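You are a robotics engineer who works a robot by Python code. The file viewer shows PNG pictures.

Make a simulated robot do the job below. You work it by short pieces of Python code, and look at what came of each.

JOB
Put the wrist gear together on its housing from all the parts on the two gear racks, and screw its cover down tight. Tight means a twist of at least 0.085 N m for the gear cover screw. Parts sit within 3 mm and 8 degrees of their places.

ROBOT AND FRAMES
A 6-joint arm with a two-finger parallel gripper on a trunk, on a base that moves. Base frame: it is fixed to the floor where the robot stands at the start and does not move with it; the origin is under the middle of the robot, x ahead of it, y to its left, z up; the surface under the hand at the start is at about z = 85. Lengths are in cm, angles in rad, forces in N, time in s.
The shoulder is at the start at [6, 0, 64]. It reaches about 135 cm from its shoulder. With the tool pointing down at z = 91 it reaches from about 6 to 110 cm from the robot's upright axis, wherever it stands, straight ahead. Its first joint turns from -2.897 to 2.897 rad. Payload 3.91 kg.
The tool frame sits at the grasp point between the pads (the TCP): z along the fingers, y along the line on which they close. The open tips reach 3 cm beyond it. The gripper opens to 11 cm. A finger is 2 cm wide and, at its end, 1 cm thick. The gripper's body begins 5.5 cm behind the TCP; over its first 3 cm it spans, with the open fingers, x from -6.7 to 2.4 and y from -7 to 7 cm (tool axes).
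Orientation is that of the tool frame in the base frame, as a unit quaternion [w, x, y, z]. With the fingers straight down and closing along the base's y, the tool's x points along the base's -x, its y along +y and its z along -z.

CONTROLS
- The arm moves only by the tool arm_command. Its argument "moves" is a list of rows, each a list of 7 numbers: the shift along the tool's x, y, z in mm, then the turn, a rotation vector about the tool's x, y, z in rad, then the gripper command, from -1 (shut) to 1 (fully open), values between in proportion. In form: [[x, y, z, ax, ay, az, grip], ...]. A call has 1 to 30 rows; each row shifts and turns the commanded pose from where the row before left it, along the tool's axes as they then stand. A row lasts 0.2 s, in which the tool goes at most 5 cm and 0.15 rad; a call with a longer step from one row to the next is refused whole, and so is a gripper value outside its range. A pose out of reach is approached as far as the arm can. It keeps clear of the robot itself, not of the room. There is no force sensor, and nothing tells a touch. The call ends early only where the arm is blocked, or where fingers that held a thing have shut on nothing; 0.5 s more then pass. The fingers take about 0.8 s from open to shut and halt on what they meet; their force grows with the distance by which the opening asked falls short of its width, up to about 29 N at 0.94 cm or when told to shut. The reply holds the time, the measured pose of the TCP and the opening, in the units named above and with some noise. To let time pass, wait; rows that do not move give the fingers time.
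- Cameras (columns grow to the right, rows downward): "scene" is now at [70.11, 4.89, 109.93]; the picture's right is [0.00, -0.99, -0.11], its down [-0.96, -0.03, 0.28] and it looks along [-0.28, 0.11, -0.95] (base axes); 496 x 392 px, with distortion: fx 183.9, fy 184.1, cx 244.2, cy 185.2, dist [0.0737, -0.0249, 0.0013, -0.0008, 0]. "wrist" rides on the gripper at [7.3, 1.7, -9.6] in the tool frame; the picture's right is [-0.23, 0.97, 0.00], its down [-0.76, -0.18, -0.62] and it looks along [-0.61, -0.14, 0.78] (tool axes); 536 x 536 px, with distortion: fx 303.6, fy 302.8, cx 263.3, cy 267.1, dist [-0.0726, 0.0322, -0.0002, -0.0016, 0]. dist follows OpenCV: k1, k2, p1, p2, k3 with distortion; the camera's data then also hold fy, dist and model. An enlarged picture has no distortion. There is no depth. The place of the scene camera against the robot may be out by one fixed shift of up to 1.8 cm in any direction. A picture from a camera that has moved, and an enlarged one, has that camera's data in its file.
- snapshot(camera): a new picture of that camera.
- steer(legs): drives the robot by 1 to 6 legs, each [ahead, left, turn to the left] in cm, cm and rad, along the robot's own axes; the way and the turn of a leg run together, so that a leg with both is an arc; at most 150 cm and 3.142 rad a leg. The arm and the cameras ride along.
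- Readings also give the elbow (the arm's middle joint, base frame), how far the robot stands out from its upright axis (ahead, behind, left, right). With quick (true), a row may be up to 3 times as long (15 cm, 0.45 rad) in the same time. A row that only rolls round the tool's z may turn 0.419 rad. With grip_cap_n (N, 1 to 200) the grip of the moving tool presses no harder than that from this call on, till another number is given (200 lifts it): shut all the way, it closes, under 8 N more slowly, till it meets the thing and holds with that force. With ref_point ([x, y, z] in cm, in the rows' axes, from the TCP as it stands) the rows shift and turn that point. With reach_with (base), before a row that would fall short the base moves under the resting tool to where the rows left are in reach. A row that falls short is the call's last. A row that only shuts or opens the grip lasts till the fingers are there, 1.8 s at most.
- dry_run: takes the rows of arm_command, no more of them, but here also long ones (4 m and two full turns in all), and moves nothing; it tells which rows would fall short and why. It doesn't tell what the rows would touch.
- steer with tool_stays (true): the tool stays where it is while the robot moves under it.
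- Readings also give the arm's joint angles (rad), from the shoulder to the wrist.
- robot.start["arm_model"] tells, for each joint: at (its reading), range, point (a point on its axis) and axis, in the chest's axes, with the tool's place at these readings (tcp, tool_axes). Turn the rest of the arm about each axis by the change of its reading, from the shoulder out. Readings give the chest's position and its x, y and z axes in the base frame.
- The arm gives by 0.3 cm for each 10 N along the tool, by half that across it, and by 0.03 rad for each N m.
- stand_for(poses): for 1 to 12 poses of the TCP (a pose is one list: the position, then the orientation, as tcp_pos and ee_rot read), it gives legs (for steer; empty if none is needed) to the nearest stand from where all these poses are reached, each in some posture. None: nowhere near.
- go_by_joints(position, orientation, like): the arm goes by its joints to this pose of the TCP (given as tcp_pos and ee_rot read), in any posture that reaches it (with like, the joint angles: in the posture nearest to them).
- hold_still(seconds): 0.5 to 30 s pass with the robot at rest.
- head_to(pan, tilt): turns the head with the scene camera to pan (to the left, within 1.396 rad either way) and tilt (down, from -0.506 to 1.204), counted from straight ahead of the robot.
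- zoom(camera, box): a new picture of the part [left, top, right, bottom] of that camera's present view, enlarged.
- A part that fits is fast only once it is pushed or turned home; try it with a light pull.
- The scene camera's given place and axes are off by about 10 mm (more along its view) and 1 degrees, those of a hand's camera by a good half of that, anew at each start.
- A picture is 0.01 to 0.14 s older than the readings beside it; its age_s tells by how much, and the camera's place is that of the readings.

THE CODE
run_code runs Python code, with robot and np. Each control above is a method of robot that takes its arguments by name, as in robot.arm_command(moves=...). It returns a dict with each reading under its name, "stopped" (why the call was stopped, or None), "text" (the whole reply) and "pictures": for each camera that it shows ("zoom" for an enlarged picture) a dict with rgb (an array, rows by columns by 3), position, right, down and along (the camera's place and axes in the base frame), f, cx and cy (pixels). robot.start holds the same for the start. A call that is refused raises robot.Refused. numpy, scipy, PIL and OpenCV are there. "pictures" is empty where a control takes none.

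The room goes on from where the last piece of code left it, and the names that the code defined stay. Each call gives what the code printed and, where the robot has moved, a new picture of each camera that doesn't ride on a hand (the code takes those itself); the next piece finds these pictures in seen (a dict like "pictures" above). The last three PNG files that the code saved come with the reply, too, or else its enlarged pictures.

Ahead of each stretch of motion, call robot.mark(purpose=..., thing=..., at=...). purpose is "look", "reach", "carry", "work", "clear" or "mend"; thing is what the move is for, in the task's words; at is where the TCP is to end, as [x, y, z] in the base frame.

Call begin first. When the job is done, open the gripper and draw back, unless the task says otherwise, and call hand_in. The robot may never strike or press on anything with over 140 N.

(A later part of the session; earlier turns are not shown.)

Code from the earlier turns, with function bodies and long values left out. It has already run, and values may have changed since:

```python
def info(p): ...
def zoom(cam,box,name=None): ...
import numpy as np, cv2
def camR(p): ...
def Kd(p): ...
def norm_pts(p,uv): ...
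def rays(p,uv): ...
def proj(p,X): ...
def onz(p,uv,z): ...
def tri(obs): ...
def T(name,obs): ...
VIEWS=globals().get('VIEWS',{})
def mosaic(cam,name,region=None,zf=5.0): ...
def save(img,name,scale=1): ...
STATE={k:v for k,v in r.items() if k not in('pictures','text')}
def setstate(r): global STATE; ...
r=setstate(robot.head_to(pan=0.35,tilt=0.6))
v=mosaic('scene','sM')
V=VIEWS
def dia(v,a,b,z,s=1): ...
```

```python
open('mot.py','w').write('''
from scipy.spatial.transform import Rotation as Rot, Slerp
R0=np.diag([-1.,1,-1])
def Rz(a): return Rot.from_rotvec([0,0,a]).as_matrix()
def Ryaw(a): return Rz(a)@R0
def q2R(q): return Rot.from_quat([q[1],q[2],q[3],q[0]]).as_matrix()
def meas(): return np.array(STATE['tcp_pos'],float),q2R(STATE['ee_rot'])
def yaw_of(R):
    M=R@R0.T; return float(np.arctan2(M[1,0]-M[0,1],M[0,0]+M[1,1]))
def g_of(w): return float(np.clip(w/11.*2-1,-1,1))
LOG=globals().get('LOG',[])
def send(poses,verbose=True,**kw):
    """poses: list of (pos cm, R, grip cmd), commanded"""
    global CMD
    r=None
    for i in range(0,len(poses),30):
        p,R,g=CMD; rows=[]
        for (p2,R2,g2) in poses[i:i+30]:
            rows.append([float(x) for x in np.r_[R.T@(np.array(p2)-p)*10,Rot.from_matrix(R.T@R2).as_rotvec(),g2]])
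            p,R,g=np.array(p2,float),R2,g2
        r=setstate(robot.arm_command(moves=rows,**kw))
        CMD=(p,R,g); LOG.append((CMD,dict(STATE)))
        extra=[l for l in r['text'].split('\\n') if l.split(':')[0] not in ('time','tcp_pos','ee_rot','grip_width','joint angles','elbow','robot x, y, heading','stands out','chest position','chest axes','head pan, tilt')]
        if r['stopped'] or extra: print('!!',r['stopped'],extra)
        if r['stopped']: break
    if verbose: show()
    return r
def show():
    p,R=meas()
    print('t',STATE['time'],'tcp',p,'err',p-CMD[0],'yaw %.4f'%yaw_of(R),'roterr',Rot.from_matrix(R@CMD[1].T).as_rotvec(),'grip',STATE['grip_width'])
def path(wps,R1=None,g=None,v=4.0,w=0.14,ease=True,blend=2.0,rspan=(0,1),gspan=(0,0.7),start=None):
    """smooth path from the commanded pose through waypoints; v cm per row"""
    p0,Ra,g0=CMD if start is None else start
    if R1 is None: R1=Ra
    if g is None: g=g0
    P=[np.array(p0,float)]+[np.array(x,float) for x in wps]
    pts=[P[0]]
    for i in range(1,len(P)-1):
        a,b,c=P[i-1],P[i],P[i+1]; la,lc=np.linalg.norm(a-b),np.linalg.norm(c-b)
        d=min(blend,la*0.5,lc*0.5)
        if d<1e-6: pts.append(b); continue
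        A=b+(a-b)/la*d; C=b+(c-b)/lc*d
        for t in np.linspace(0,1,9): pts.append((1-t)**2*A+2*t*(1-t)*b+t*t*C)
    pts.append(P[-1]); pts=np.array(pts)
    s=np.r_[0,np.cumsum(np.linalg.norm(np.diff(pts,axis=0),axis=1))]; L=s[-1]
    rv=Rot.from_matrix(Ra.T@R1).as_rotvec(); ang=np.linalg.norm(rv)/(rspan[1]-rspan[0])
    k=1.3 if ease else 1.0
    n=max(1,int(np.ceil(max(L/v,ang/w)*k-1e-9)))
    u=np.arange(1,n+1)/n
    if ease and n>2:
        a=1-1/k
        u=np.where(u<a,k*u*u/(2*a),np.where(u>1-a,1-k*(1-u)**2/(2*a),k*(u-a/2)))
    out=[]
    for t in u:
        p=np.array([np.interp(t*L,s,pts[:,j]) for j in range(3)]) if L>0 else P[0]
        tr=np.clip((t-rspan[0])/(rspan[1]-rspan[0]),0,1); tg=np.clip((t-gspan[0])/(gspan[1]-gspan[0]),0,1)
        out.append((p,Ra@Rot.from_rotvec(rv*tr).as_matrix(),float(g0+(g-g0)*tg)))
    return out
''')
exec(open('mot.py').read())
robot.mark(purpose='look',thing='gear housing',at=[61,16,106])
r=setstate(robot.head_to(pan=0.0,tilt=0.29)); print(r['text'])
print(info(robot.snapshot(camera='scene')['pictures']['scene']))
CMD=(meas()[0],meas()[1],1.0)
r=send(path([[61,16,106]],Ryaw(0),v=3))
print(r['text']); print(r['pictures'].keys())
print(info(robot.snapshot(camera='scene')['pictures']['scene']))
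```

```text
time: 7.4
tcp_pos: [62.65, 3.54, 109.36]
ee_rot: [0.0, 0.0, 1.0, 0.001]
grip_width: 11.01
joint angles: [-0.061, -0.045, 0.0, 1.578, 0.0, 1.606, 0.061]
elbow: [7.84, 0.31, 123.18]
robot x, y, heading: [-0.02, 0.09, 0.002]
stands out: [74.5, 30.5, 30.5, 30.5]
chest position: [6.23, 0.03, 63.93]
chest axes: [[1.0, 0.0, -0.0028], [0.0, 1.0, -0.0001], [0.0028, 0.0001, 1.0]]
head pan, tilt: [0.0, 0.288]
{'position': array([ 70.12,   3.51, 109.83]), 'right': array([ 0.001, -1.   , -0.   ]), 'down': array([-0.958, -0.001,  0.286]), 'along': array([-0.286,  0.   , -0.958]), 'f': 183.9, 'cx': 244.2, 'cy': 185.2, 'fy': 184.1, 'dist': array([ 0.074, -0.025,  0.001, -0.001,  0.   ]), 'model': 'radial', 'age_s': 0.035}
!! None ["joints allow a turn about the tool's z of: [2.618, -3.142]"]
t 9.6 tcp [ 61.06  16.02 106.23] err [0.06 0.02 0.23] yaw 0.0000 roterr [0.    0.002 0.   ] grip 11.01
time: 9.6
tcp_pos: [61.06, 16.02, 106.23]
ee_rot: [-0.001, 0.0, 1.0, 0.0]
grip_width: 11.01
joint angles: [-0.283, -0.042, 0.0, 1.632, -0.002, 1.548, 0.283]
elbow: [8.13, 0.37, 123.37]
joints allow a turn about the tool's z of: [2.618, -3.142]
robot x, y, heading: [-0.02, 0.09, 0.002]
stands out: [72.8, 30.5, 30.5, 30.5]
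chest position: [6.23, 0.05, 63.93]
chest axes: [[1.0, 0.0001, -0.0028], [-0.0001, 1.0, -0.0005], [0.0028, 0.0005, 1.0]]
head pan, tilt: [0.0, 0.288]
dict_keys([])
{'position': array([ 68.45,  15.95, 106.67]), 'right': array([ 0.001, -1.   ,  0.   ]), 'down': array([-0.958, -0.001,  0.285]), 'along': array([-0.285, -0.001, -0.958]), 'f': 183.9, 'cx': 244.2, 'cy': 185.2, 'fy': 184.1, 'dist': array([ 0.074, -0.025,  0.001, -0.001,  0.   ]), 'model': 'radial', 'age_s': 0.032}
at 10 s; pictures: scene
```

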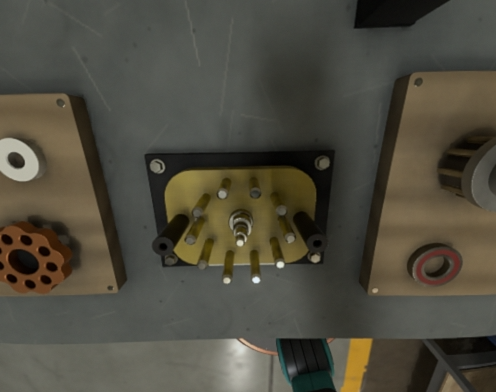

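```python
s=open('mot.py').read().replace("'head pan, tilt')","'head pan, tilt',\"joints allow a turn about the tool's z of\")"); open('mot.py','w').write(s); exec(s)
v=mosaic('scene','s1',[0,60,496,310],zf=6); save(v['rgb'],'a.png',0.55)
v=mosaic('wrist','w1',[0,0,536,380]); save(v['rgb'],'b.png',0.5)
def crop(v,X,half,name=None,scale=2,gain=1.0):
    c=proj(v,X)[0] if len(X)==3 else np.array(X)
    x0,y0=int(c[0]-half),int(c[1]-half)
    M=np.array([[scale,0,-x0*scale],[0,scale,-y0*scale]],float)
    im=cv2.warpAffine(v['rgb'],M,(int(2*half*scale),)*2,flags=cv2.INTER_CUBIC)
    if gain!=1: im=(255*(im/255.)**(1/gain)).astype(np.uint8)
    if name: save(im,name)
    return im,(x0,y0)
print(crop(V['s1'],[59.5,16.3,91],130,'c.png',4)[1])
```

```text
(1246, 862)
at 10 s; pictures: a.png, b.png, c.png
```

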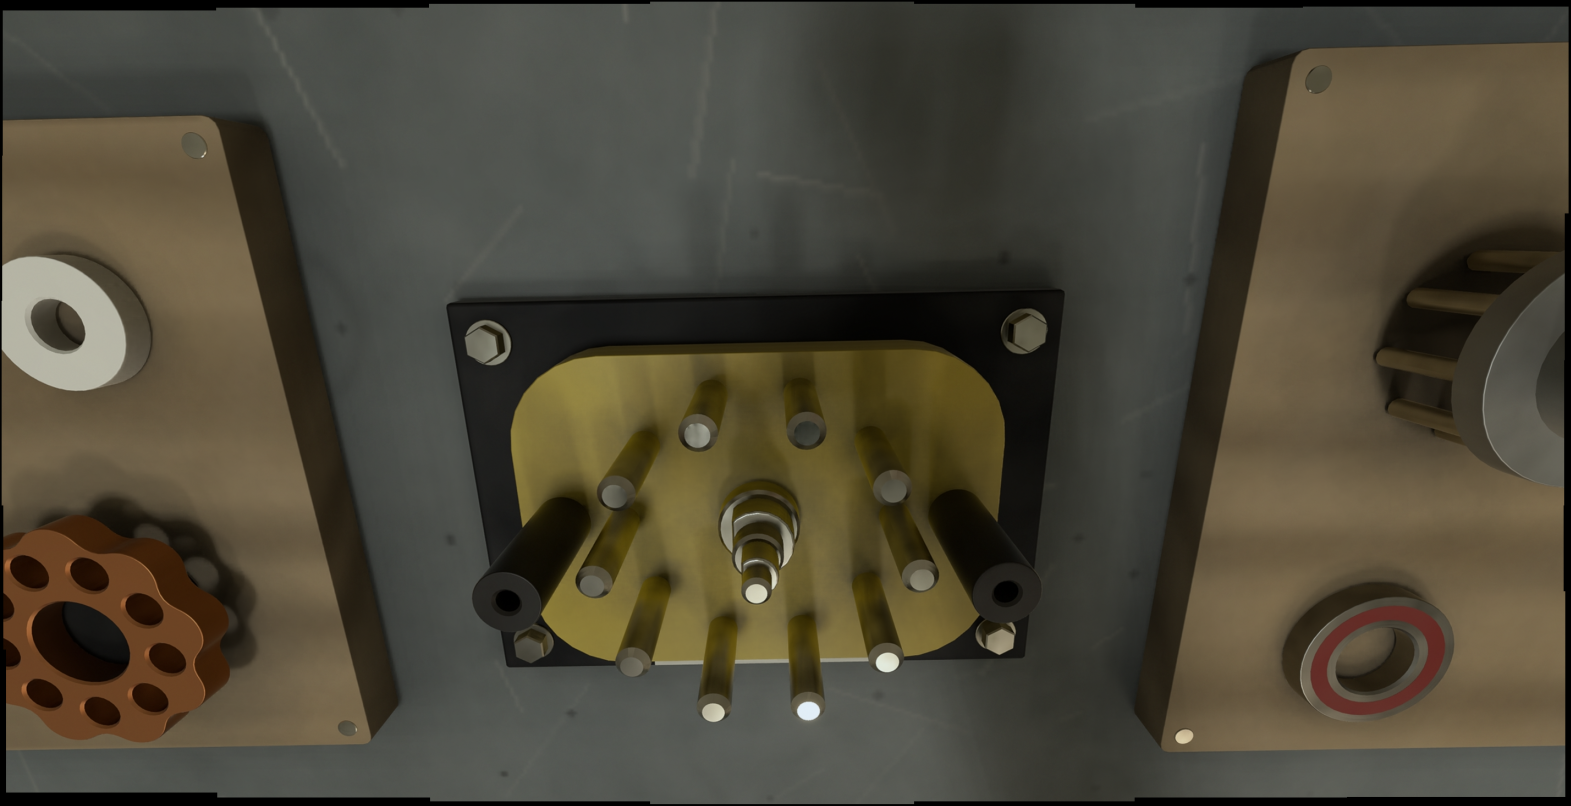

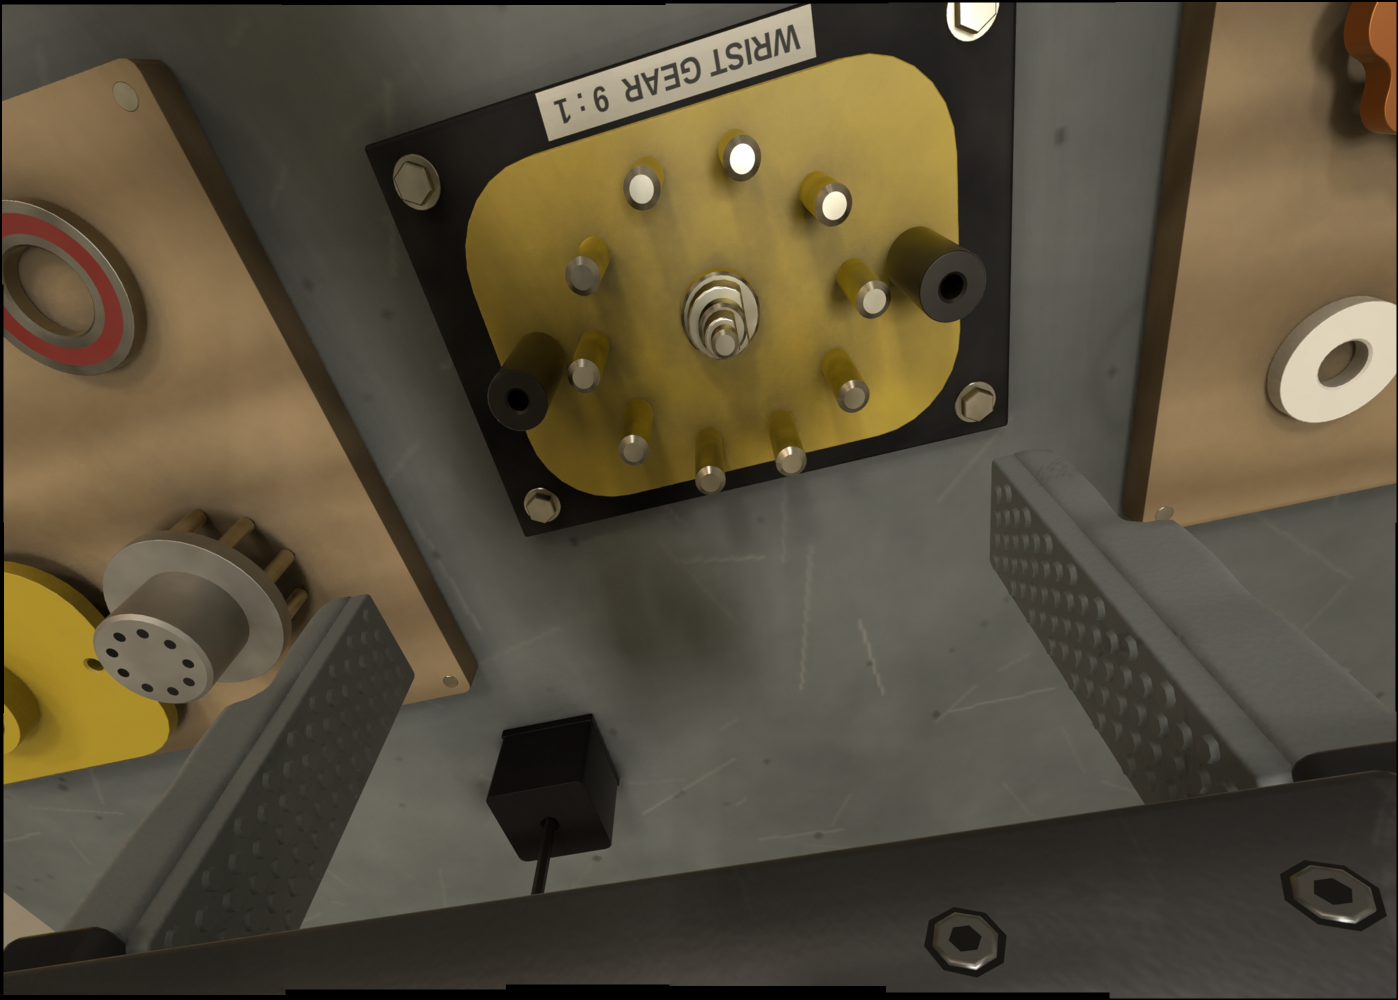

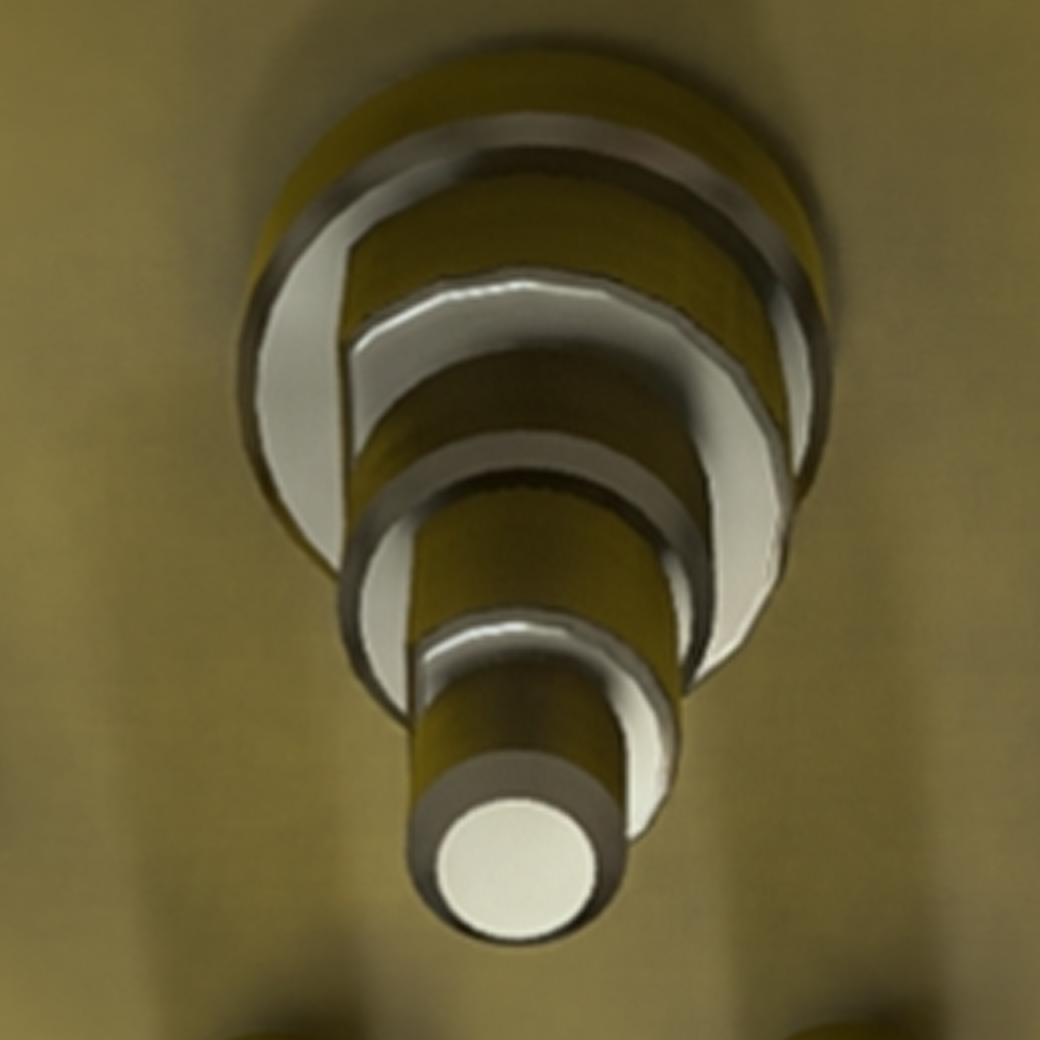

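```python
OBS={}
def add(view,scale,**pts):
    for k,uv in pts.items(): OBS[(view,k)]=((np.array(uv,float)+0.5)/scale-0.5,2.0)
# pins p0 at +y, counter-clockwise from above (p1 toward -x)
add('s1',0.55,p0=(592,583),p1=(631,664),p2=(713,712),p3=(808,710),p4=(887,661),p5=(921,578),p6=(891,489),p7=(806,433),p8=(697,435),p9=(615,495),
    postL=(507,601),postR=(1006,592),tip=(756,593),bFL=(482,345),bFR=(1028,332),bNL=(530,645),bNR=(998,639),rRF=(1318,79),rRN=(1184,736),rLF=(194,145),rLN=(347,728),bear=(1373,661))
add('w1',0.5,p0=(873,299),p1=(834,205),p2=(742,158),p3=(641,188),p4=(582,274),p5=(583,375),p6=(633,450),p7=(710,480),p8=(791,461),p9=(853,396),
    postL=(952,286),postR=(517,399),tip=(724,343),bFL=(977,403),bFR=(540,507),bNR=(413,183),rRF=(450,681),rRN=(126,96),rLF=(1164,513))
add('w0',0.5,p4=(1003,75),p5=(972,190),p6=(998,277),p7=(1067,313),p8=(1154,291),p9=(1240,213),p0=(1291,101),postR=(910,212),tip=(1134,148),bFR=(828,371),bFL=(1298,254),rRF=(698,565),bear=(403,120),
    cH1=(359,539),cH2=(106,599),sc1=(74,241))
add('sM',0.6,p0=(401,457),p1=(440,519),p2=(502,558),p3=(565,560),p4=(611,528),p5=(622,466),p6=(589,394),p7=(519,343),p8=(443,342),p9=(398,389),postL=(340,464),postR=(672,476),tip=(502,467),
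    bFL=(337,284),bFR=(755,278),bNR=(755,543),rRN=(899,629),rLF=(94,107),rLN=(316,574),bear=(1045,577),sc1=(1395,591))
add('sR',0.8,rRN=(111,987),bear=(341,771),cH1=(583,301),cH2=(905,264),sc1=(741,597),sc2=(852,550))
from scipy.optimize import least_squares
CAL={'scene':np.zeros(9),'wrist':np.zeros(9)}; DV={}
def cv_(v,cal=None,dv=None):
    if isinstance(v,str): v=VIEWS[v]
    c=(CAL if cal is None else cal)[v['cam']]; R=camR(v)
    p=np.array(v['position'],float)+R@c[:3]+c[6:9]; R=R@Rot.from_rotvec(c[3:6]).as_matrix()
    d=(DV if dv is None else dv).get(v.get('group',v.get('name')))
    if d is not None:
        t=np.array(v['state']['tcp_pos']); Q=Rot.from_rotvec(d[3:]).as_matrix(); p=t+Q@(p-t)+d[:3]; R=Q@R
    o=dict(v); o.update(position=p,right=R[:,0],down=R[:,1],along=R[:,2]); return o
PT={}
def ba(sp=0.02,sr=0.0005,verbose=True,extra=None):
    global CAL,DV
    names=sorted({k for (v,k) in OBS if sum(1 for (v2,k2) in OBS if k2==k)>=2}); views=sorted({v for v,k in OBS})
    groups=sorted({VIEWS[v].get('group',v) for v in views})
    for k in names:
        if k not in PT: PT[k]=tri([(cv_(v),OBS[(v,k)][0]) for v in views if (v,k) in OBS])[0]
    x0=np.r_[CAL['scene'],CAL['wrist'][:6],np.concatenate([DV.get(g,np.zeros(6)) for g in groups]),np.concatenate([PT[k] for k in names])]
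    idx={v:[i for i,k in enumerate(names) if (v,k) in OBS] for v in views}
    uv={v:np.array([OBS[(v,names[i])][0] for i in idx[v]]).reshape(-1,2) for v in views}; sg={v:np.array([OBS[(v,names[i])][1] for i in idx[v]]) for v in views}
    def unpack(x):
        cal={'scene':x[:9],'wrist':np.r_[x[9:15],0,0,0]}; dv={g:x[15+6*i:21+6*i] for i,g in enumerate(groups)}
        return cal,dv,x[15+6*len(groups):].reshape(-1,3)
    def f(x):
        cal,dv,P=unpack(x); res=[]
        for v in views:
            e=((proj(cv_(v,cal,dv),P[idx[v]])-uv[v])/sg[v][:,None]).ravel()
            res.append(np.sign(e)*np.sqrt(2*4*(np.sqrt(1+e*e/4)-1)))
        res+= [x[:3]/1.0,x[3:6]/0.02,x[6:9]/SHIFT_SIG,x[9:12]/0.6,x[12:15]/0.012]
        for g in groups: res+=[dv[g][:3]/sp,dv[g][3:]/sr]
        if extra: res.append(extra(cal,dv,dict(zip(names,P))))
        return np.concatenate(res)
    s=least_squares(f,x0,method='lm',x_scale='jac'); CAL,DV,P=unpack(s.x); PT.update(zip(names,P))
    sd=np.sqrt(np.diag(np.linalg.inv(s.jac.T@s.jac)))
    if verbose:
        print('cost',s.cost,'n',len(s.fun)-len(x0))
        print('scene',CAL['scene'][:3],CAL['scene'][3:6]*1e3,CAL['scene'][6:],'+-',sd[:9]);print('wrist',CAL['wrist'][:3],CAL['wrist'][3:6]*1e3,'+-',sd[9:15])
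        for v in views:
            e=proj(cv_(v),P[idx[v]])-uv[v]; n=np.linalg.norm(e,axis=1); d=DV[VIEWS[v].get('group',v)]
            if len(n): print(v,'n',len(n),'rms %.2f'%np.sqrt((n**2).mean()),'worst',names[idx[v][n.argmax()]],'%.1f'%n.max(),'dv',d[:3],d[3:]*1e3)
    return s
SHIFT_SIG=1.0
s=ba()
for k in PT: print(k,PT[k])
```

```text
cost 39.50554510060178 n 92
scene [ 0.317 -0.528  1.455] [10.277  9.228  9.654] [0.227 1.064 0.443] +- [0.162 0.224 0.129 0.003 0.003 0.002 0.557 0.523 0.518]
wrist [-0.458 -0.084  0.045] [ -8.737  -3.4   -11.688] +- [0.517 0.517 0.515 0.004 0.003 0.002]
s1 n 21 rms 1.52 worst bear 3.2 dv [0.003 0.036 0.001] [ 0.532 -0.084  0.436]
sM n 21 rms 1.86 worst p6 3.3 dv [-0.005 -0.031 -0.004] [-0.518  0.168 -0.259]
sR n 5 rms 1.02 worst sc1 2.1 dv [ 0.002 -0.005  0.002] [-0.078 -0.012  0.073]
w0 n 16 rms 1.64 worst p4 3.0 dv [-0.031  0.03  -0.008] [0.401 0.318 0.17 ]
w1 n 19 rms 1.56 worst p4 3.1 dv [ 0.031 -0.03   0.008] [-0.421 -0.334 -0.154]
bFL [65.208 25.923 85.918]
bFR [65.531  8.213 86.177]
bNR [53.999  8.004 86.217]
bear [54.103 -4.696 87.749]
cH1 [ 67.152 -12.713  89.1  ]
cH2 [ 67.323 -25.438  89.342]
p0 [59.508 21.482 90.904]
p1 [56.918 20.572 90.954]
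p2 [55.315 18.275 91.049]
p3 [55.374 15.506 91.066]
p4 [57.035 13.323 91.097]
p5 [59.665 12.529 91.099]
p6 [62.279 13.43  91.06 ]
p7 [63.853 15.676 91.062]
p8 [63.813 18.432 90.997]
p9 [62.139 20.661 90.957]
postL [59.464 23.516 91.635]
postR [59.704 10.503 91.869]
rLF [71.234 33.387 86.21 ]
rLN [50.402 32.912 86.317]
rRF [72.738  1.214 86.976]
rRN [50.117  0.769 86.943]
sc1 [ 54.712 -17.427  88.263]
tip [59.578 16.979 91.558]
at 10 s; pictures: none, as the robot has not moved
```

```python
def gcrop(v,c,half,scale=3,gain=1.0,step=20,pts=None,curves=None):
    im,(x0,y0)=crop(v,c,half,None,scale,gain); im=im.copy()
    for x in range((x0//step+1)*step,x0+2*half,step):
        cv2.line(im,(int((x-x0)*scale),0),(int((x-x0)*scale),8),(0,255,255),1)
        if (x//step)%2==0: cv2.putText(im,str(x),(int((x-x0)*scale)-14,20),0,0.35,(0,255,255),1)
    for y in range((y0//step+1)*step,y0+2*half,step):
        cv2.line(im,(0,int((y-y0)*scale)),(8,int((y-y0)*scale)),(0,255,255),1)
        if (y//step)%2==0: cv2.putText(im,str(y),(10,int((y-y0)*scale)+4),0,0.35,(0,255,255),1)
    if pts is not None:
        for u in proj(v,pts): cv2.circle(im,tuple(np.round((u-[x0,y0])*scale*16).astype(int)),24,(255,0,0),-1,cv2.LINE_AA,4)
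    if curves is not None:
        for C in curves:
            for u in proj(v,C):
                if np.all(np.abs(u)<1e5): cv2.circle(im,tuple(np.round((u-[x0,y0])*scale*16).astype(int)),10,(0,255,0),-1,cv2.LINE_AA,4)
    return im
def toolpose(v):
    st=v['state']; return np.array(st['tcp_pos'],float),q2R(st['ee_rot'])
def tips(v,a=1.0,z=3.0):
    p,R=toolpose(v); w=v['state']['grip_width']/2
    return np.array([p+R@[sx*a,sy*w,z] for sy in(-1,1) for sx in(1,-1)])
a=gcrop(cv_('w1'),(770,1270),130,3,1.5,pts=tips(V['w1'])); b=gcrop(cv_('w1'),(2020,1020),130,3,1.5,pts=tips(V['w1']))
save(np.hstack([a,b]),'a.png')
save(gcrop(cv_('sM'),(830,1370),150,3,1.5,pts=tips(V['sM'])),'b.png')
print(proj(cv_('w1'),tips(V['w1'])),proj(cv_('sM'),tips(V['sM'])))
```

```text
[[ 835.034 1213.11 ]
 [ 918.085 1372.787]
 [2021.252  980.807]
 [2011.599 1178.453]] [[2949.947 1647.82 ]
 [3452.489 1400.271]
 [ 818.91  1385.367]
 [ 731.306 1145.572]]
at 10 s; pictures: a.png, b.png
```

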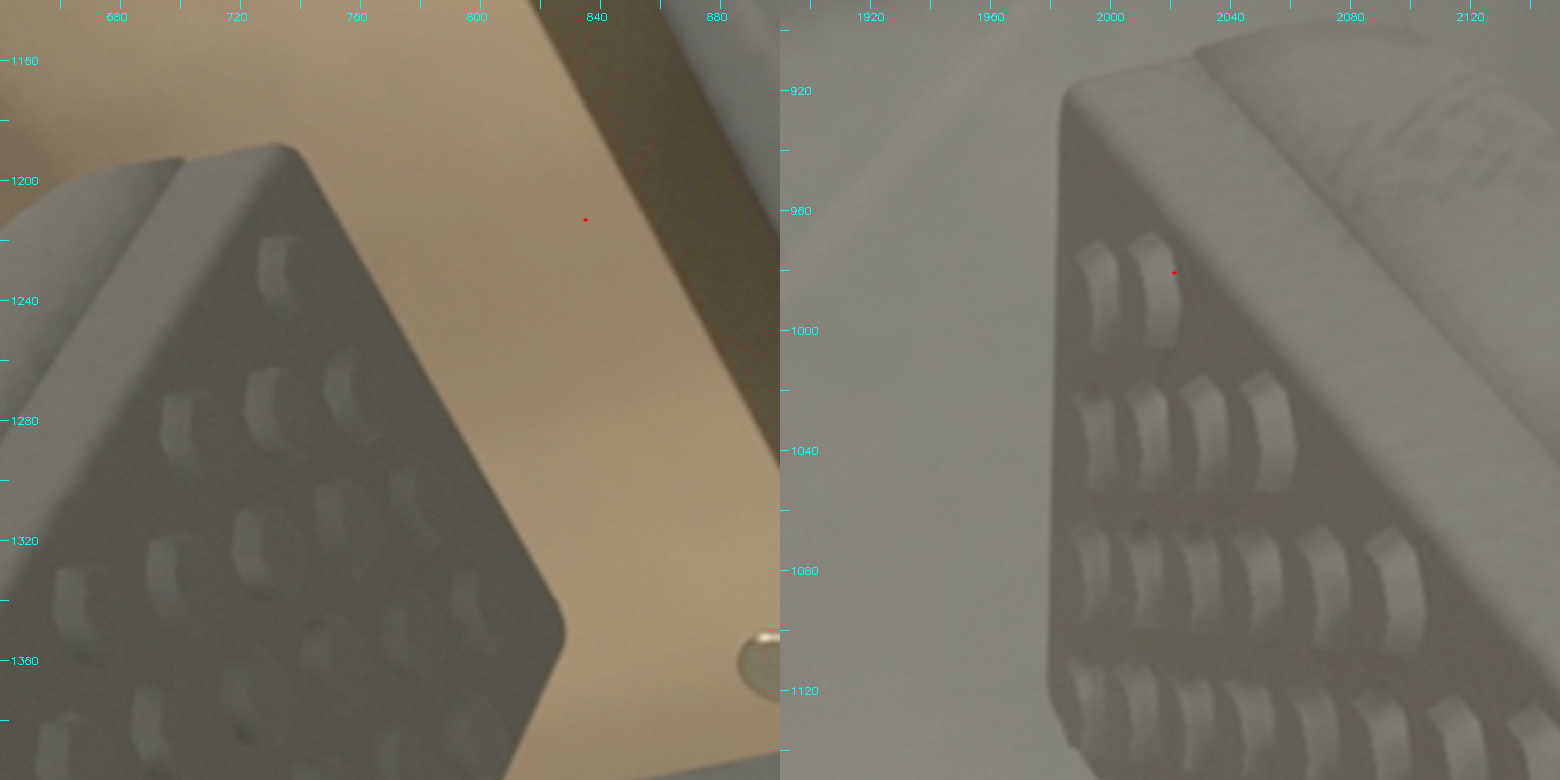

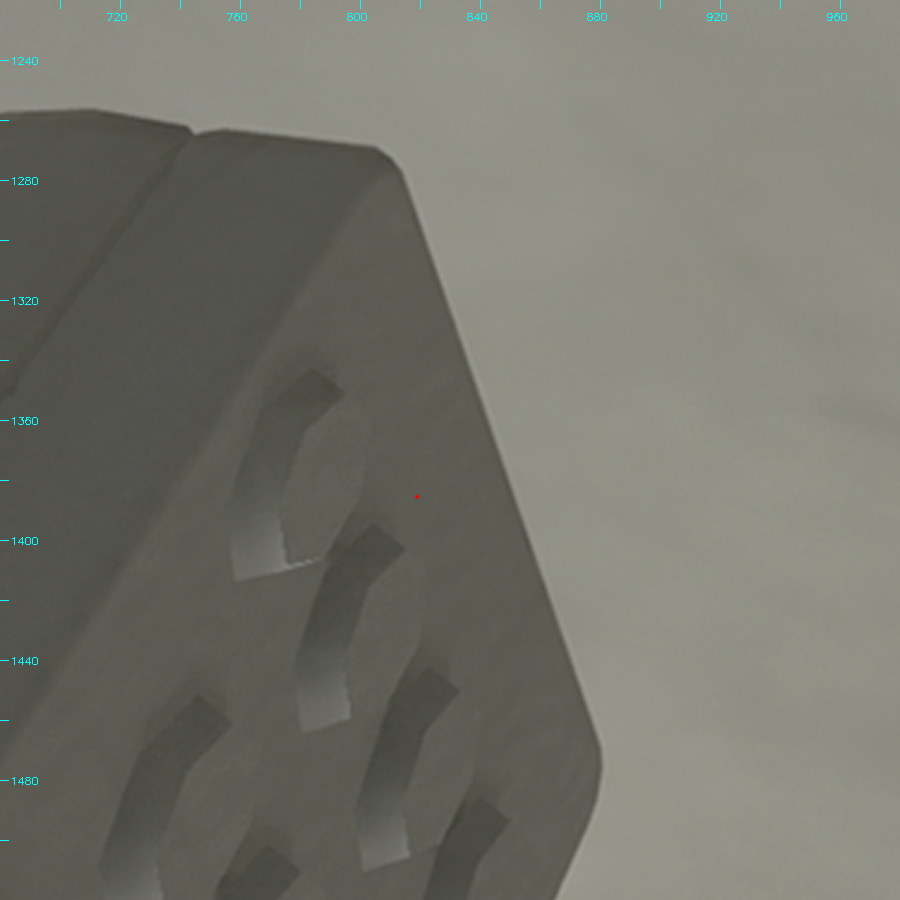

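```python
from scipy.ndimage import map_coordinates, gaussian_filter1d
FING=[('w1',1,-1,(737,1186)),('w1',-1,-1,(831,1350)),('w1',1,1,(1984,918)),('w1',-1,1,(1978.5,1123)),('sM',1,1,(882.5,1476)),('sM',-1,1,(812.5,1269.5))]
def extra(cal,dv,P):
    res=[]
    for vn,sx,sy,uv in FING:
        v=VIEWS[vn]; p,R=toolpose(v); w=v['state']['grip_width']/2+0.02
        res+=list((proj(cv_(v,cal,{}),p+R@[sx*1.0,sy*w,3.0])[0]-uv)/4.)
    z=np.array([P['p%d'%i][2] for i in range(10)]); res+=list((z-z.mean())/0.02)
    res+=[(P['postL'][2]-P['postR'][2])/0.02,(P['bFL'][2]-P['bFR'][2])/0.03,(P['bNR'][2]-P['bFR'][2])/0.03,(P['rRF'][2]-P['rRN'][2])/0.03]
    return np.array(res)
s=ba(extra=extra); print(extra(CAL,DV,PT))
def samp(v,X):
    uv=proj(v,X.reshape(-1,3)); img=v['rgb']
    ok=(uv[:,0]>3)&(uv[:,1]>3)&(uv[:,0]<img.shape[1]-4)&(uv[:,1]<img.shape[0]-4)
    m=uv.reshape(X.shape[:-1]+(2,)).astype(np.float32)
    out=cv2.remap(img,m[...,0],m[...,1],cv2.INTER_CUBIC)
    return out.astype(np.float32),ok.reshape(X.shape[:-1])
def ortho(v,c,half,z=None,ppc=100,gain=1.0):
    # picture up=+x, left=+y
    z=c[2] if z is None else z; n=int(2*half*ppc); t=(np.arange(n)-(n-1)/2)/ppc
    X=np.stack(np.broadcast_arrays(c[0]-t[:,None],c[1]-t[None,:],z),-1)
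    im,_=samp(v,X); im=255*(np.clip(im,0,255)/255)**(1/gain)
    return im.astype(np.uint8)
def edges(v,P,N,win,sign=0,sig=1.0,minq=1.5):
    # P,N: n x 3 points and normals; returns offsets along N (cm), strength
    ppc=np.median(np.linalg.norm(proj(v,P+N*0.01)-proj(v,P),axis=1))*100
    t=np.arange(-win-3/ppc,win+3/ppc,0.5/ppc)
    im,ok=samp(v,P[:,None,:]+N[:,None,:]*t[None,:,None])
    g=gaussian_filter1d(im,2*sig,axis=1,order=1)*2
    m=np.linalg.norm(g,axis=2) if sign==0 else np.maximum(sign*g.sum(2)/1.73,0)
    m2=m.copy(); m2[:,np.abs(t)>win]=0
    i=np.clip(m2.argmax(1),1,len(t)-2); a=np.arange(len(P)); y0,y1,y2=m[a,i-1],m[a,i],m[a,i+1]
    d=np.clip((y0-y2)/(2*(y0-2*y1+y2)-1e-9),-1,1)
    good=ok.all(1)&(y1>minq)&(y1>=y0)&(y1>=y2)&(im.sum(2).min(1)>0)
    return t[i]+d*(t[1]-t[0]),np.where(good,y1,0)
def circ(c,r,n=90,a0=0,a1=2*np.pi):
    a=np.linspace(a0,a1,n,endpoint=False); N=np.c_[np.cos(a),np.sin(a),0*a]
    return np.array(c)+r*N,N
def fitcirc(v,c,r,win=0.06,sign=0,n=120,a0=0,a1=2*np.pi,fixr=False,its=3,minq=1.5):
    c=np.array(c,float)
    for it in range(its):
        P,N=circ(c,r,n,a0,a1); o,q=edges(v,P,N,win if it==0 else max(win/2,0.025),sign,minq=minq); k=q>0
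        if k.sum()<10: return None
        Q=(P+N*o[:,None])[k]
        f=lambda x:np.hypot(Q[:,0]-x[0],Q[:,1]-x[1])-(r if fixr else x[2])
        s=least_squares(f,[c[0],c[1],r],loss='soft_l1',f_scale=0.01); s=least_squares(f,s.x,loss='cauchy',f_scale=0.006); c[:2]=s.x[:2]
        if not fixr: r=s.x[2]
    return c,r,(np.abs(s.fun)<0.012).sum()/n
for k in PT: print(k,PT[k])
rows=[]
for vn in ['s1','w1','w0','sM']:
    rows.append(np.hstack([ortho(cv_(vn),PT[k],1.0,ppc=80,gain=1.4) for k in ['p0','p4','p7','tip','postL','postR','bFR','rRF','rRN']]))
save(np.vstack(rows),'a.png')
```

```text
cost 61.53065617096904 n 118
scene [ 0.047 -0.823  1.244] [ 9.963 -0.523  6.491] [0.462 1.159 0.132] +- [0.139 0.192 0.117 0.002 0.002 0.002 0.22  0.136 0.076]
wrist [0.034 0.355 0.721] [-0.384  1.322 -4.18 ] +- [0.04  0.042 0.034 0.003 0.002 0.002]
s1 n 21 rms 1.61 worst p0 2.5 dv [0.005 0.041 0.002] [ 0.627 -0.101  0.265]
sM n 21 rms 1.76 worst p6 3.1 dv [ 0.003 -0.021 -0.019] [-0.537  0.096 -0.031]
sR n 5 rms 1.16 worst sc1 2.3 dv [ 0.005 -0.004  0.002] [-0.094 -0.063  0.02 ]
w0 n 16 rms 2.03 worst p4 3.5 dv [-0.056  0.034 -0.017] [0.419 0.598 0.399]
w1 n 19 rms 1.80 worst rRF 3.7 dv [ 0.043 -0.05   0.032] [-0.559 -0.563 -0.285]
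[ 1.413 -2.003  1.493 -0.441 -0.51   0.127 -0.501  2.025  0.765  1.707  0.066 -0.438 -0.468 -0.2    0.402  0.219  0.253  0.129 -0.187  0.055 -0.095 -0.107
 -0.319  0.006  0.265 -0.129]
bFL [65.823 26.396 86.014]
bFR [66.121  8.82  86.013]
bNR [54.651  8.62  86.021]
bear [54.709 -4.07  87.402]
cH1 [ 67.722 -12.095  88.645]
cH2 [ 67.885 -24.869  88.687]
p0 [60.18  21.942 90.967]
p1 [57.616 21.054 90.972]
p2 [56.012 18.788 90.984]
p3 [56.067 16.039 90.981]
p4 [57.704 13.874 90.981]
p5 [60.317 13.077 90.979]
p6 [62.914 13.968 90.972]
p7 [64.478 16.195 90.977]
p8 [64.443 18.924 90.974]
p9 [62.788 21.132 90.974]
postL [60.147 23.945 91.698]
postR [60.355 11.054 91.705]
rLF [71.793 33.733 86.429]
rLN [51.242 33.237 86.582]
rRF [73.299  1.811 86.663]
rRN [50.765  1.4   86.667]
sc1 [ 55.285 -16.794  87.793]
tip [60.244 17.489 91.512]
at 10 s; pictures: a.png
```

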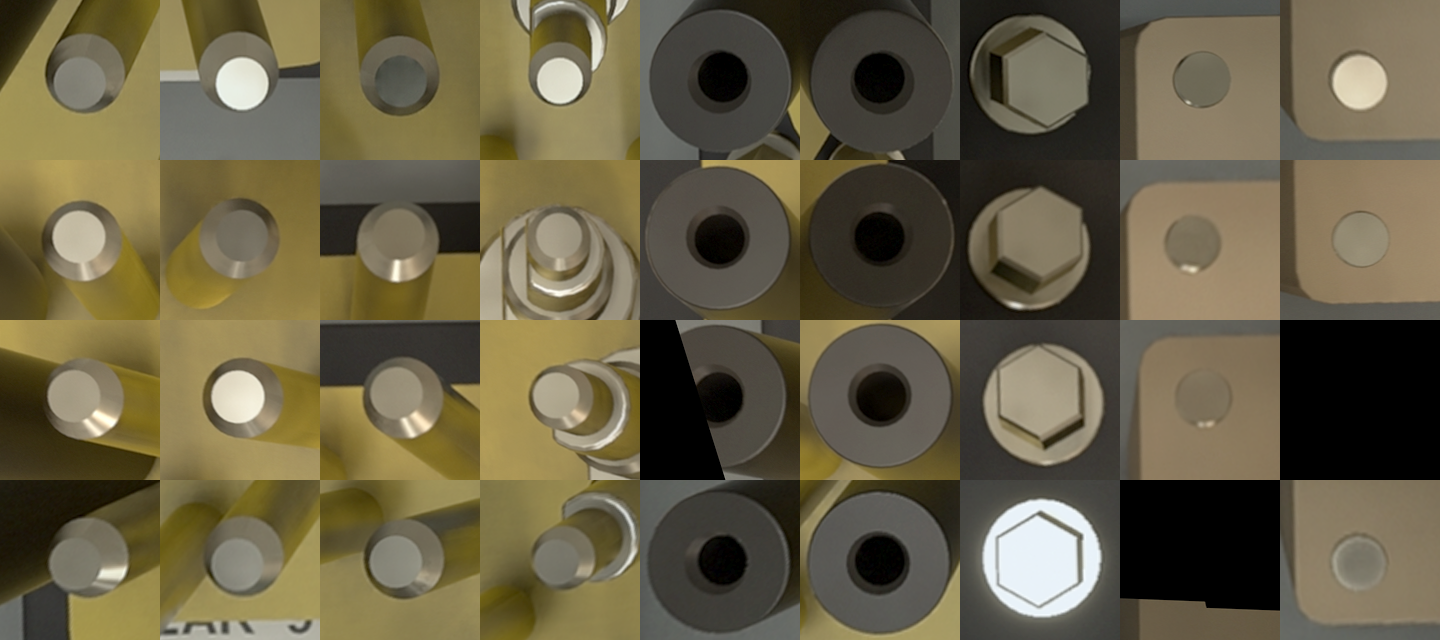

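```python
RAD={**{'p%d'%i:0.325 for i in range(10)},'tip':0.29,'postL':0.39,'postR':0.39,'rRF':0.35,'rRN':0.35,'rLF':0.35,'rLN':0.35}
# hub marks
hw=np.array([(476,475),(500,488),(512,510),(507,532),(487,543),(462,539),(443,521),(438,497),(451,479)])*2+0.5
hs=np.array([(283,401),(340,410),(371,441),(368,482),(332,515),(275,525),(222,506),(203,465),(228,422)])/0.8
X,e=tri([(cv_('w0'),hw.mean(0)),(cv_('sR'),hs.mean(0))]); print(X,e)
H=onz(cv_('w0'),hw,X[2])
for i in range(9): PT['h%d'%i]=H[i]; RAD['h%d'%i]=0.2
def autoobs(views,keys,win=0.07,minf=0.45,verbose=False):
    for vn in views:
        v=cv_(vn)
        for k in keys:
            if (PT[k]-v['position'])@v['along']<2: continue
            u=proj(v,PT[k])[0]
            if not(0<u[0]<v['rgb'].shape[1] and 0<u[1]<v['rgb'].shape[0]): continue
            o=fitcirc(v,PT[k],RAD[k],win,sign=1 if k[0]=='h' else 0,minq=0.8)
            ok=o is not None and o[2]>minf and abs(o[1]-RAD[k])<0.025
            if ok: OBS[(vn,k)]=(proj(v,o[0])[0],0.5 if k[0] in 'pht' else 1.0)
            if verbose and o is not None: print(vn,k,o[0][:2]-PT[k][:2],'%.3f %.2f'%o[1:],ok)
# coarse hub marks by dark blobs
def darkblob(v,c,half=0.45):
    im=ortho(v,c,half).astype(float).sum(2); th=(np.percentile(im,5)+np.percentile(im,70))/2
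    n,l,st,ce=cv2.connectedComponentsWithStats((im<th).astype(np.uint8)); j=1+st[1:,4].argmax()
    m=(im.shape[0]-1)/2; return np.array([c[0]-(ce[j][1]-m)/100,c[1]-(ce[j][0]-m)/100,c[2]]),st[j,4]
for vn in ['w0','w1','sR','sM']:
    for i in range(9):
        c,a=darkblob(cv_(vn),PT['h%d'%i]); OBS[(vn,'h%d'%i)]=(proj(cv_(vn),c)[0],2.0)
s=ba(extra=extra,verbose=False)
autoobs(['w0','w1','sR','sM','s1'],list(RAD))
for k in list(OBS):
    if OBS[k][1]==2.0: OBS[k]=(OBS[k][0],3.0)
s=ba(extra=extra,sp=0.03,sr=0.001); print(extra(CAL,DV,PT))
for k in PT: print(k,PT[k],[ (v,np.round(proj(cv_(v),PT[k])[0]-OBS[(v,k)][0],1).tolist()) for v in V if (v,k) in OBS and OBS[(v,k)][1]<2])
```

```text
[65.769 -4.778 93.358] [0.011909494403254312, 0.011909494403244372]
cost 35.67235003877319 n 163
scene [ 0.209 -0.857  1.269] [ 9.819 -2.693  8.061] [0.535 1.244 0.246] +- [0.089 0.188 0.11  0.001 0.001 0.001 0.218 0.091 0.065]
wrist [0.079 0.265 0.718] [-6.5   -1.582 -1.433] +- [0.031 0.03  0.033 0.002 0.002 0.001]
s1 n 21 rms 0.76 worst bFR 2.2 dv [-0.     0.045  0.001] [ 0.264 -0.024  0.216]
sM n 30 rms 0.96 worst bFL 3.6 dv [ 0.007 -0.015 -0.034] [-0.304 -0.03  -0.   ]
sR n 14 rms 0.26 worst cH2 0.5 dv [ 0.021 -0.002  0.003] [ 0.029 -0.118  0.191]
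w0 n 25 rms 0.51 worst bFR 1.8 dv [-0.076  0.045 -0.041] [1.083 1.609 1.388]
w1 n 28 rms 1.04 worst postR 3.9 dv [ 0.048 -0.073  0.071] [-1.495 -1.506 -1.181]
[ 1.238 -1.427  1.581 -0.145 -0.684 -0.21  -0.536  1.652  0.602  1.121  0.023  0.024 -0.272 -0.213 -0.228 -0.109  0.081  0.207  0.263  0.27   0.12  -0.12
 -0.425  0.07   0.081 -0.363]
bFL [65.949 26.31  86.123] []
bFR [66.196  8.78  86.121] []
bNR [54.745  8.616 86.123] []
bear [54.777 -4.039 87.48 ] []
cH1 [ 67.811 -12.207  88.48 ] []
cH2 [ 67.966 -25.142  88.474] []
p0 [60.301 21.878 91.147] [('w0', [0.0, 0.0]), ('sM', [0.1, -0.0]), ('s1', [0.0, 0.1]), ('w1', [0.1, 0.1])]
p1 [57.713 20.997 91.148] [('sM', [-0.0, 0.1]), ('s1', [0.0, 0.0]), ('w1', [0.0, 0.0])]
p2 [56.139 18.762 91.147] [('sM', [0.1, 0.1]), ('s1', [-0.2, 0.0]), ('w1', [-0.1, 0.1])]
p3 [56.179 16.028 91.15 ] [('sM', [-0.0, 0.0]), ('s1', [-0.1, -0.0]), ('w1', [-0.1, 0.0])]
p4 [57.816 13.84  91.154] [('w0', [-0.1, 0.2]), ('sM', [-0.0, 0.0]), ('s1', [-0.1, 0.1]), ('w1', [-0.0, -0.1])]
p5 [60.426 13.032 91.156] [('w0', [-0.0, 0.0]), ('sM', [0.0, -0.0]), ('s1', [0.1, 0.0]), ('w1', [0.1, -0.1])]
p6 [63.013 13.915 91.157] [('w0', [-0.1, -0.1]), ('sM', [-0.0, -0.0]), ('s1', [0.0, -0.1]), ('w1', [0.1, -0.0])]
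p7 [64.586 16.148 91.157] [('w0', [0.0, -0.1]), ('sM', [-0.0, 0.0]), ('s1', [0.0, -0.1]), ('w1', [-0.0, 0.0])]
p8 [64.548 18.879 91.154] [('w0', [0.0, -0.1]), ('sM', [-0.1, -0.0]), ('s1', [0.0, -0.1]), ('w1', [-0.1, -0.0])]
p9 [62.911 21.069 91.15 ] [('w0', [0.1, -0.1]), ('sM', [0.0, -0.0]), ('s1', [0.1, -0.0]), ('w1', [0.0, 0.1])]
postL [60.272 23.886 91.849] [('sM', [-0.0, -0.1]), ('s1', [-0.1, 0.1]), ('w1', [-0.1, 0.0])]
postR [60.454 11.024 91.858] [('w0', [-0.1, -0.2]), ('sM', [0.0, 0.0]), ('s1', [-0.0, -0.1])]
rLF [71.896 33.494 86.719] [('sM', [-0.1, -0.3]), ('s1', [0.4, 0.3]), ('w1', [0.5, 0.3])]
rLN [51.408 33.193 86.726] [('s1', [0.0, -0.1])]
rRF [73.353  1.751 86.752] [('w0', [0.3, -0.4]), ('s1', [0.4, -0.0]), ('w1', [0.2, 0.0])]
rRN [50.835  1.424 86.762] [('sR', [0.1, 0.3]), ('sM', [0.3, -0.2]), ('s1', [-0.0, -0.5]), ('w1', [0.1, -0.2])]
sc1 [ 55.31  -16.806  87.769] []
tip [60.363 17.456 91.654] [('w0', [-0.1, 0.0]), ('sM', [0.1, -0.0]), ('s1', [-0.2, 0.1]), ('w1', [-0.0, 0.0])]
h0 [64.629 -4.291 93.295] [('w0', [0.0, -0.0]), ('sR', [-0.0, 0.0]), ('sM', [0.0, -0.0]), ('w1', [-0.0, 0.0])]
h1 [65.246 -3.644 93.294] [('w0', [0.0, -0.0]), ('sR', [-0.0, -0.0]), ('sM', [0.0, 0.0]), ('w1', [-0.1, 0.0])]
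h2 [66.135 -3.546 93.294] [('w0', [0.0, -0.0]), ('sR', [-0.0, -0.1]), ('sM', [-0.0, 0.0]), ('w1', [-0.1, -0.0])]
h3 [66.879 -4.042 93.294] [('w0', [0.0, -0.0]), ('sR', [0.0, -0.0]), ('sM', [-0.0, 0.0]), ('w1', [-0.0, 0.0])]
h4 [67.13  -4.9   93.296] [('w0', [0.1, -0.0]), ('sR', [0.0, -0.0]), ('sM', [-0.0, 0.0]), ('w1', [-0.0, 0.0])]
h5 [66.771 -5.719 93.297] [('w0', [0.1, -0.0]), ('sR', [0.0, -0.0]), ('sM', [-0.0, -0.0]), ('w1', [-0.1, 0.0])]
h6 [65.97  -6.114 93.299] [('w0', [-0.0, -0.0]), ('sR', [0.0, 0.0]), ('sM', [-0.0, -0.0]), ('w1', [-0.0, 0.1])]
h7 [65.101 -5.903 93.298] [('w0', [0.0, -0.0]), ('sR', [0.0, 0.0]), ('sM', [-0.0, -0.0]), ('w1', [-0.0, -0.0])]
h8 [64.572 -5.182 93.297] [('w0', [0.0, 0.0]), ('sR', [-0.0, 0.0]), ('sM', [-0.0, -0.0]), ('w1', [-0.0, -0.0])]
at 10 s; pictures: none, as the robot has not moved
```

```python
for vn,g in dict(w0='g0',sR='g0',sM='g0',w1='g1',s1='g1').items(): V[vn]['group']=g
for k in list(OBS):
    if OBS[k][1]==3.0: OBS[k]=(OBS[k][0],6.0)
s=ba(extra=extra,sp=0.05,sr=0.0015); print(extra(CAL,DV,PT))
Pp=np.array([PT['p%d'%i] for i in range(10)]); C=Pp.mean(0); print(C,np.linalg.norm(Pp-C,axis=1),PT['tip'],PT['postL']-C,PT['postR']-C,PT['rRF'])
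def fitc3(views,c,r,win=0.06,fixxy=False,arcs=None,sign=0,n=120,verbose=True,name='',its=4,fixz=False):
    x=np.r_[c,r].astype(float)
    for it in range(its):
        data=[]
        for j,vn in enumerate(views):
            v=cv_(vn); a0,a1=(0,2*np.pi) if arcs is None or arcs[j] is None else np.radians(arcs[j])
            P,N=circ(x[:3],x[3],n,a0,a1); o,q=edges(v,P,N,max(win/1.6**it,0.02),sign); k=q>0
            if k.sum(): data.append((v['position'],(P+N*o[:,None])[k]-v['position']))
        x0=x.copy()
        def f(y):
            res=[]
            for o,d in data:
                Q=o+d*((y[2]-o[2])/d[:,2])[:,None]; res.append(np.hypot(Q[:,0]-y[0],Q[:,1]-y[1])-y[3])
            res.append((y-x0)*np.array([100 if fixxy else 0.01]*2+[100 if fixz else 0.01,0.01]))
            return np.concatenate(res)
        s=least_squares(f,x,loss='soft_l1' if it==0 else 'cauchy',f_scale=0.01 if it<2 else 0.005); x=s.x
    i=np.cumsum([0]+[len(d[1]) for d in data])
    if verbose: print(name,x,'inl',[round(float((np.abs(s.fun[a:b])<0.01).sum()/n),2) for a,b in zip(i[:-1],i[1:])])
    return x
a=gcrop(cv_('w1'),[C[0],C[1],89],110,4,1.3); b=gcrop(cv_('w0'),[C[0],C[1],89],147,3,1.3)[:880]
save(np.hstack([a,b]),'a.png')
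save(np.hstack([ortho(cv_(vn),PT['bear'],3.2,ppc=70,gain=1.4) for vn in ['w0','sR','sM','s1']]),'b.png')
```

```text
cost 413.2994781137025 n 163
scene [0.668 0.556 1.867] [13.628  5.57  11.853] [1.918 1.892 0.069] +- [0.065 0.084 0.058 0.001 0.001 0.001 0.103 0.065 0.046]
wrist [-0.055  0.382  0.868] [ 4.965  2.193 -2.225] +- [0.029 0.031 0.035 0.002 0.001 0.001]
s1 n 21 rms 3.73 worst rRF 11.4 dv [-0.012 -0.043  0.218] [ 3.847 -0.384 -1.237]
sM n 30 rms 2.69 worst rLF 8.4 dv [ 0.012  0.043 -0.218] [3.717 3.95  1.044]
sR n 14 rms 2.56 worst cH2 6.3 dv [ 0.012  0.043 -0.218] [3.717 3.95  1.044]
w0 n 25 rms 2.25 worst rRF 7.7 dv [ 0.012  0.043 -0.218] [3.717 3.95  1.044]
w1 n 28 rms 3.01 worst rLF 7.8 dv [-0.012 -0.043  0.218] [ 3.847 -0.384 -1.237]
[ 1.833 -0.965  2.08   1.048  3.195 -0.162  3.003  2.359  3.307  2.148  2.979 -0.649 -1.573 -2.342 -1.878 -0.566  1.194  1.911  1.948  1.314  0.515 -0.523
 -3.647 -0.097  0.048  0.602]
[60.232 17.514 90.926] [4.459 4.47  4.456 4.446 4.441 4.45  4.448 4.437 4.433 4.438] [60.247 17.507 91.449] [-0.086  6.455  0.673] [ 0.107 -6.47   0.746] [73.251  1.802 86.602]
at 10 s; pictures: a.png, b.png
```

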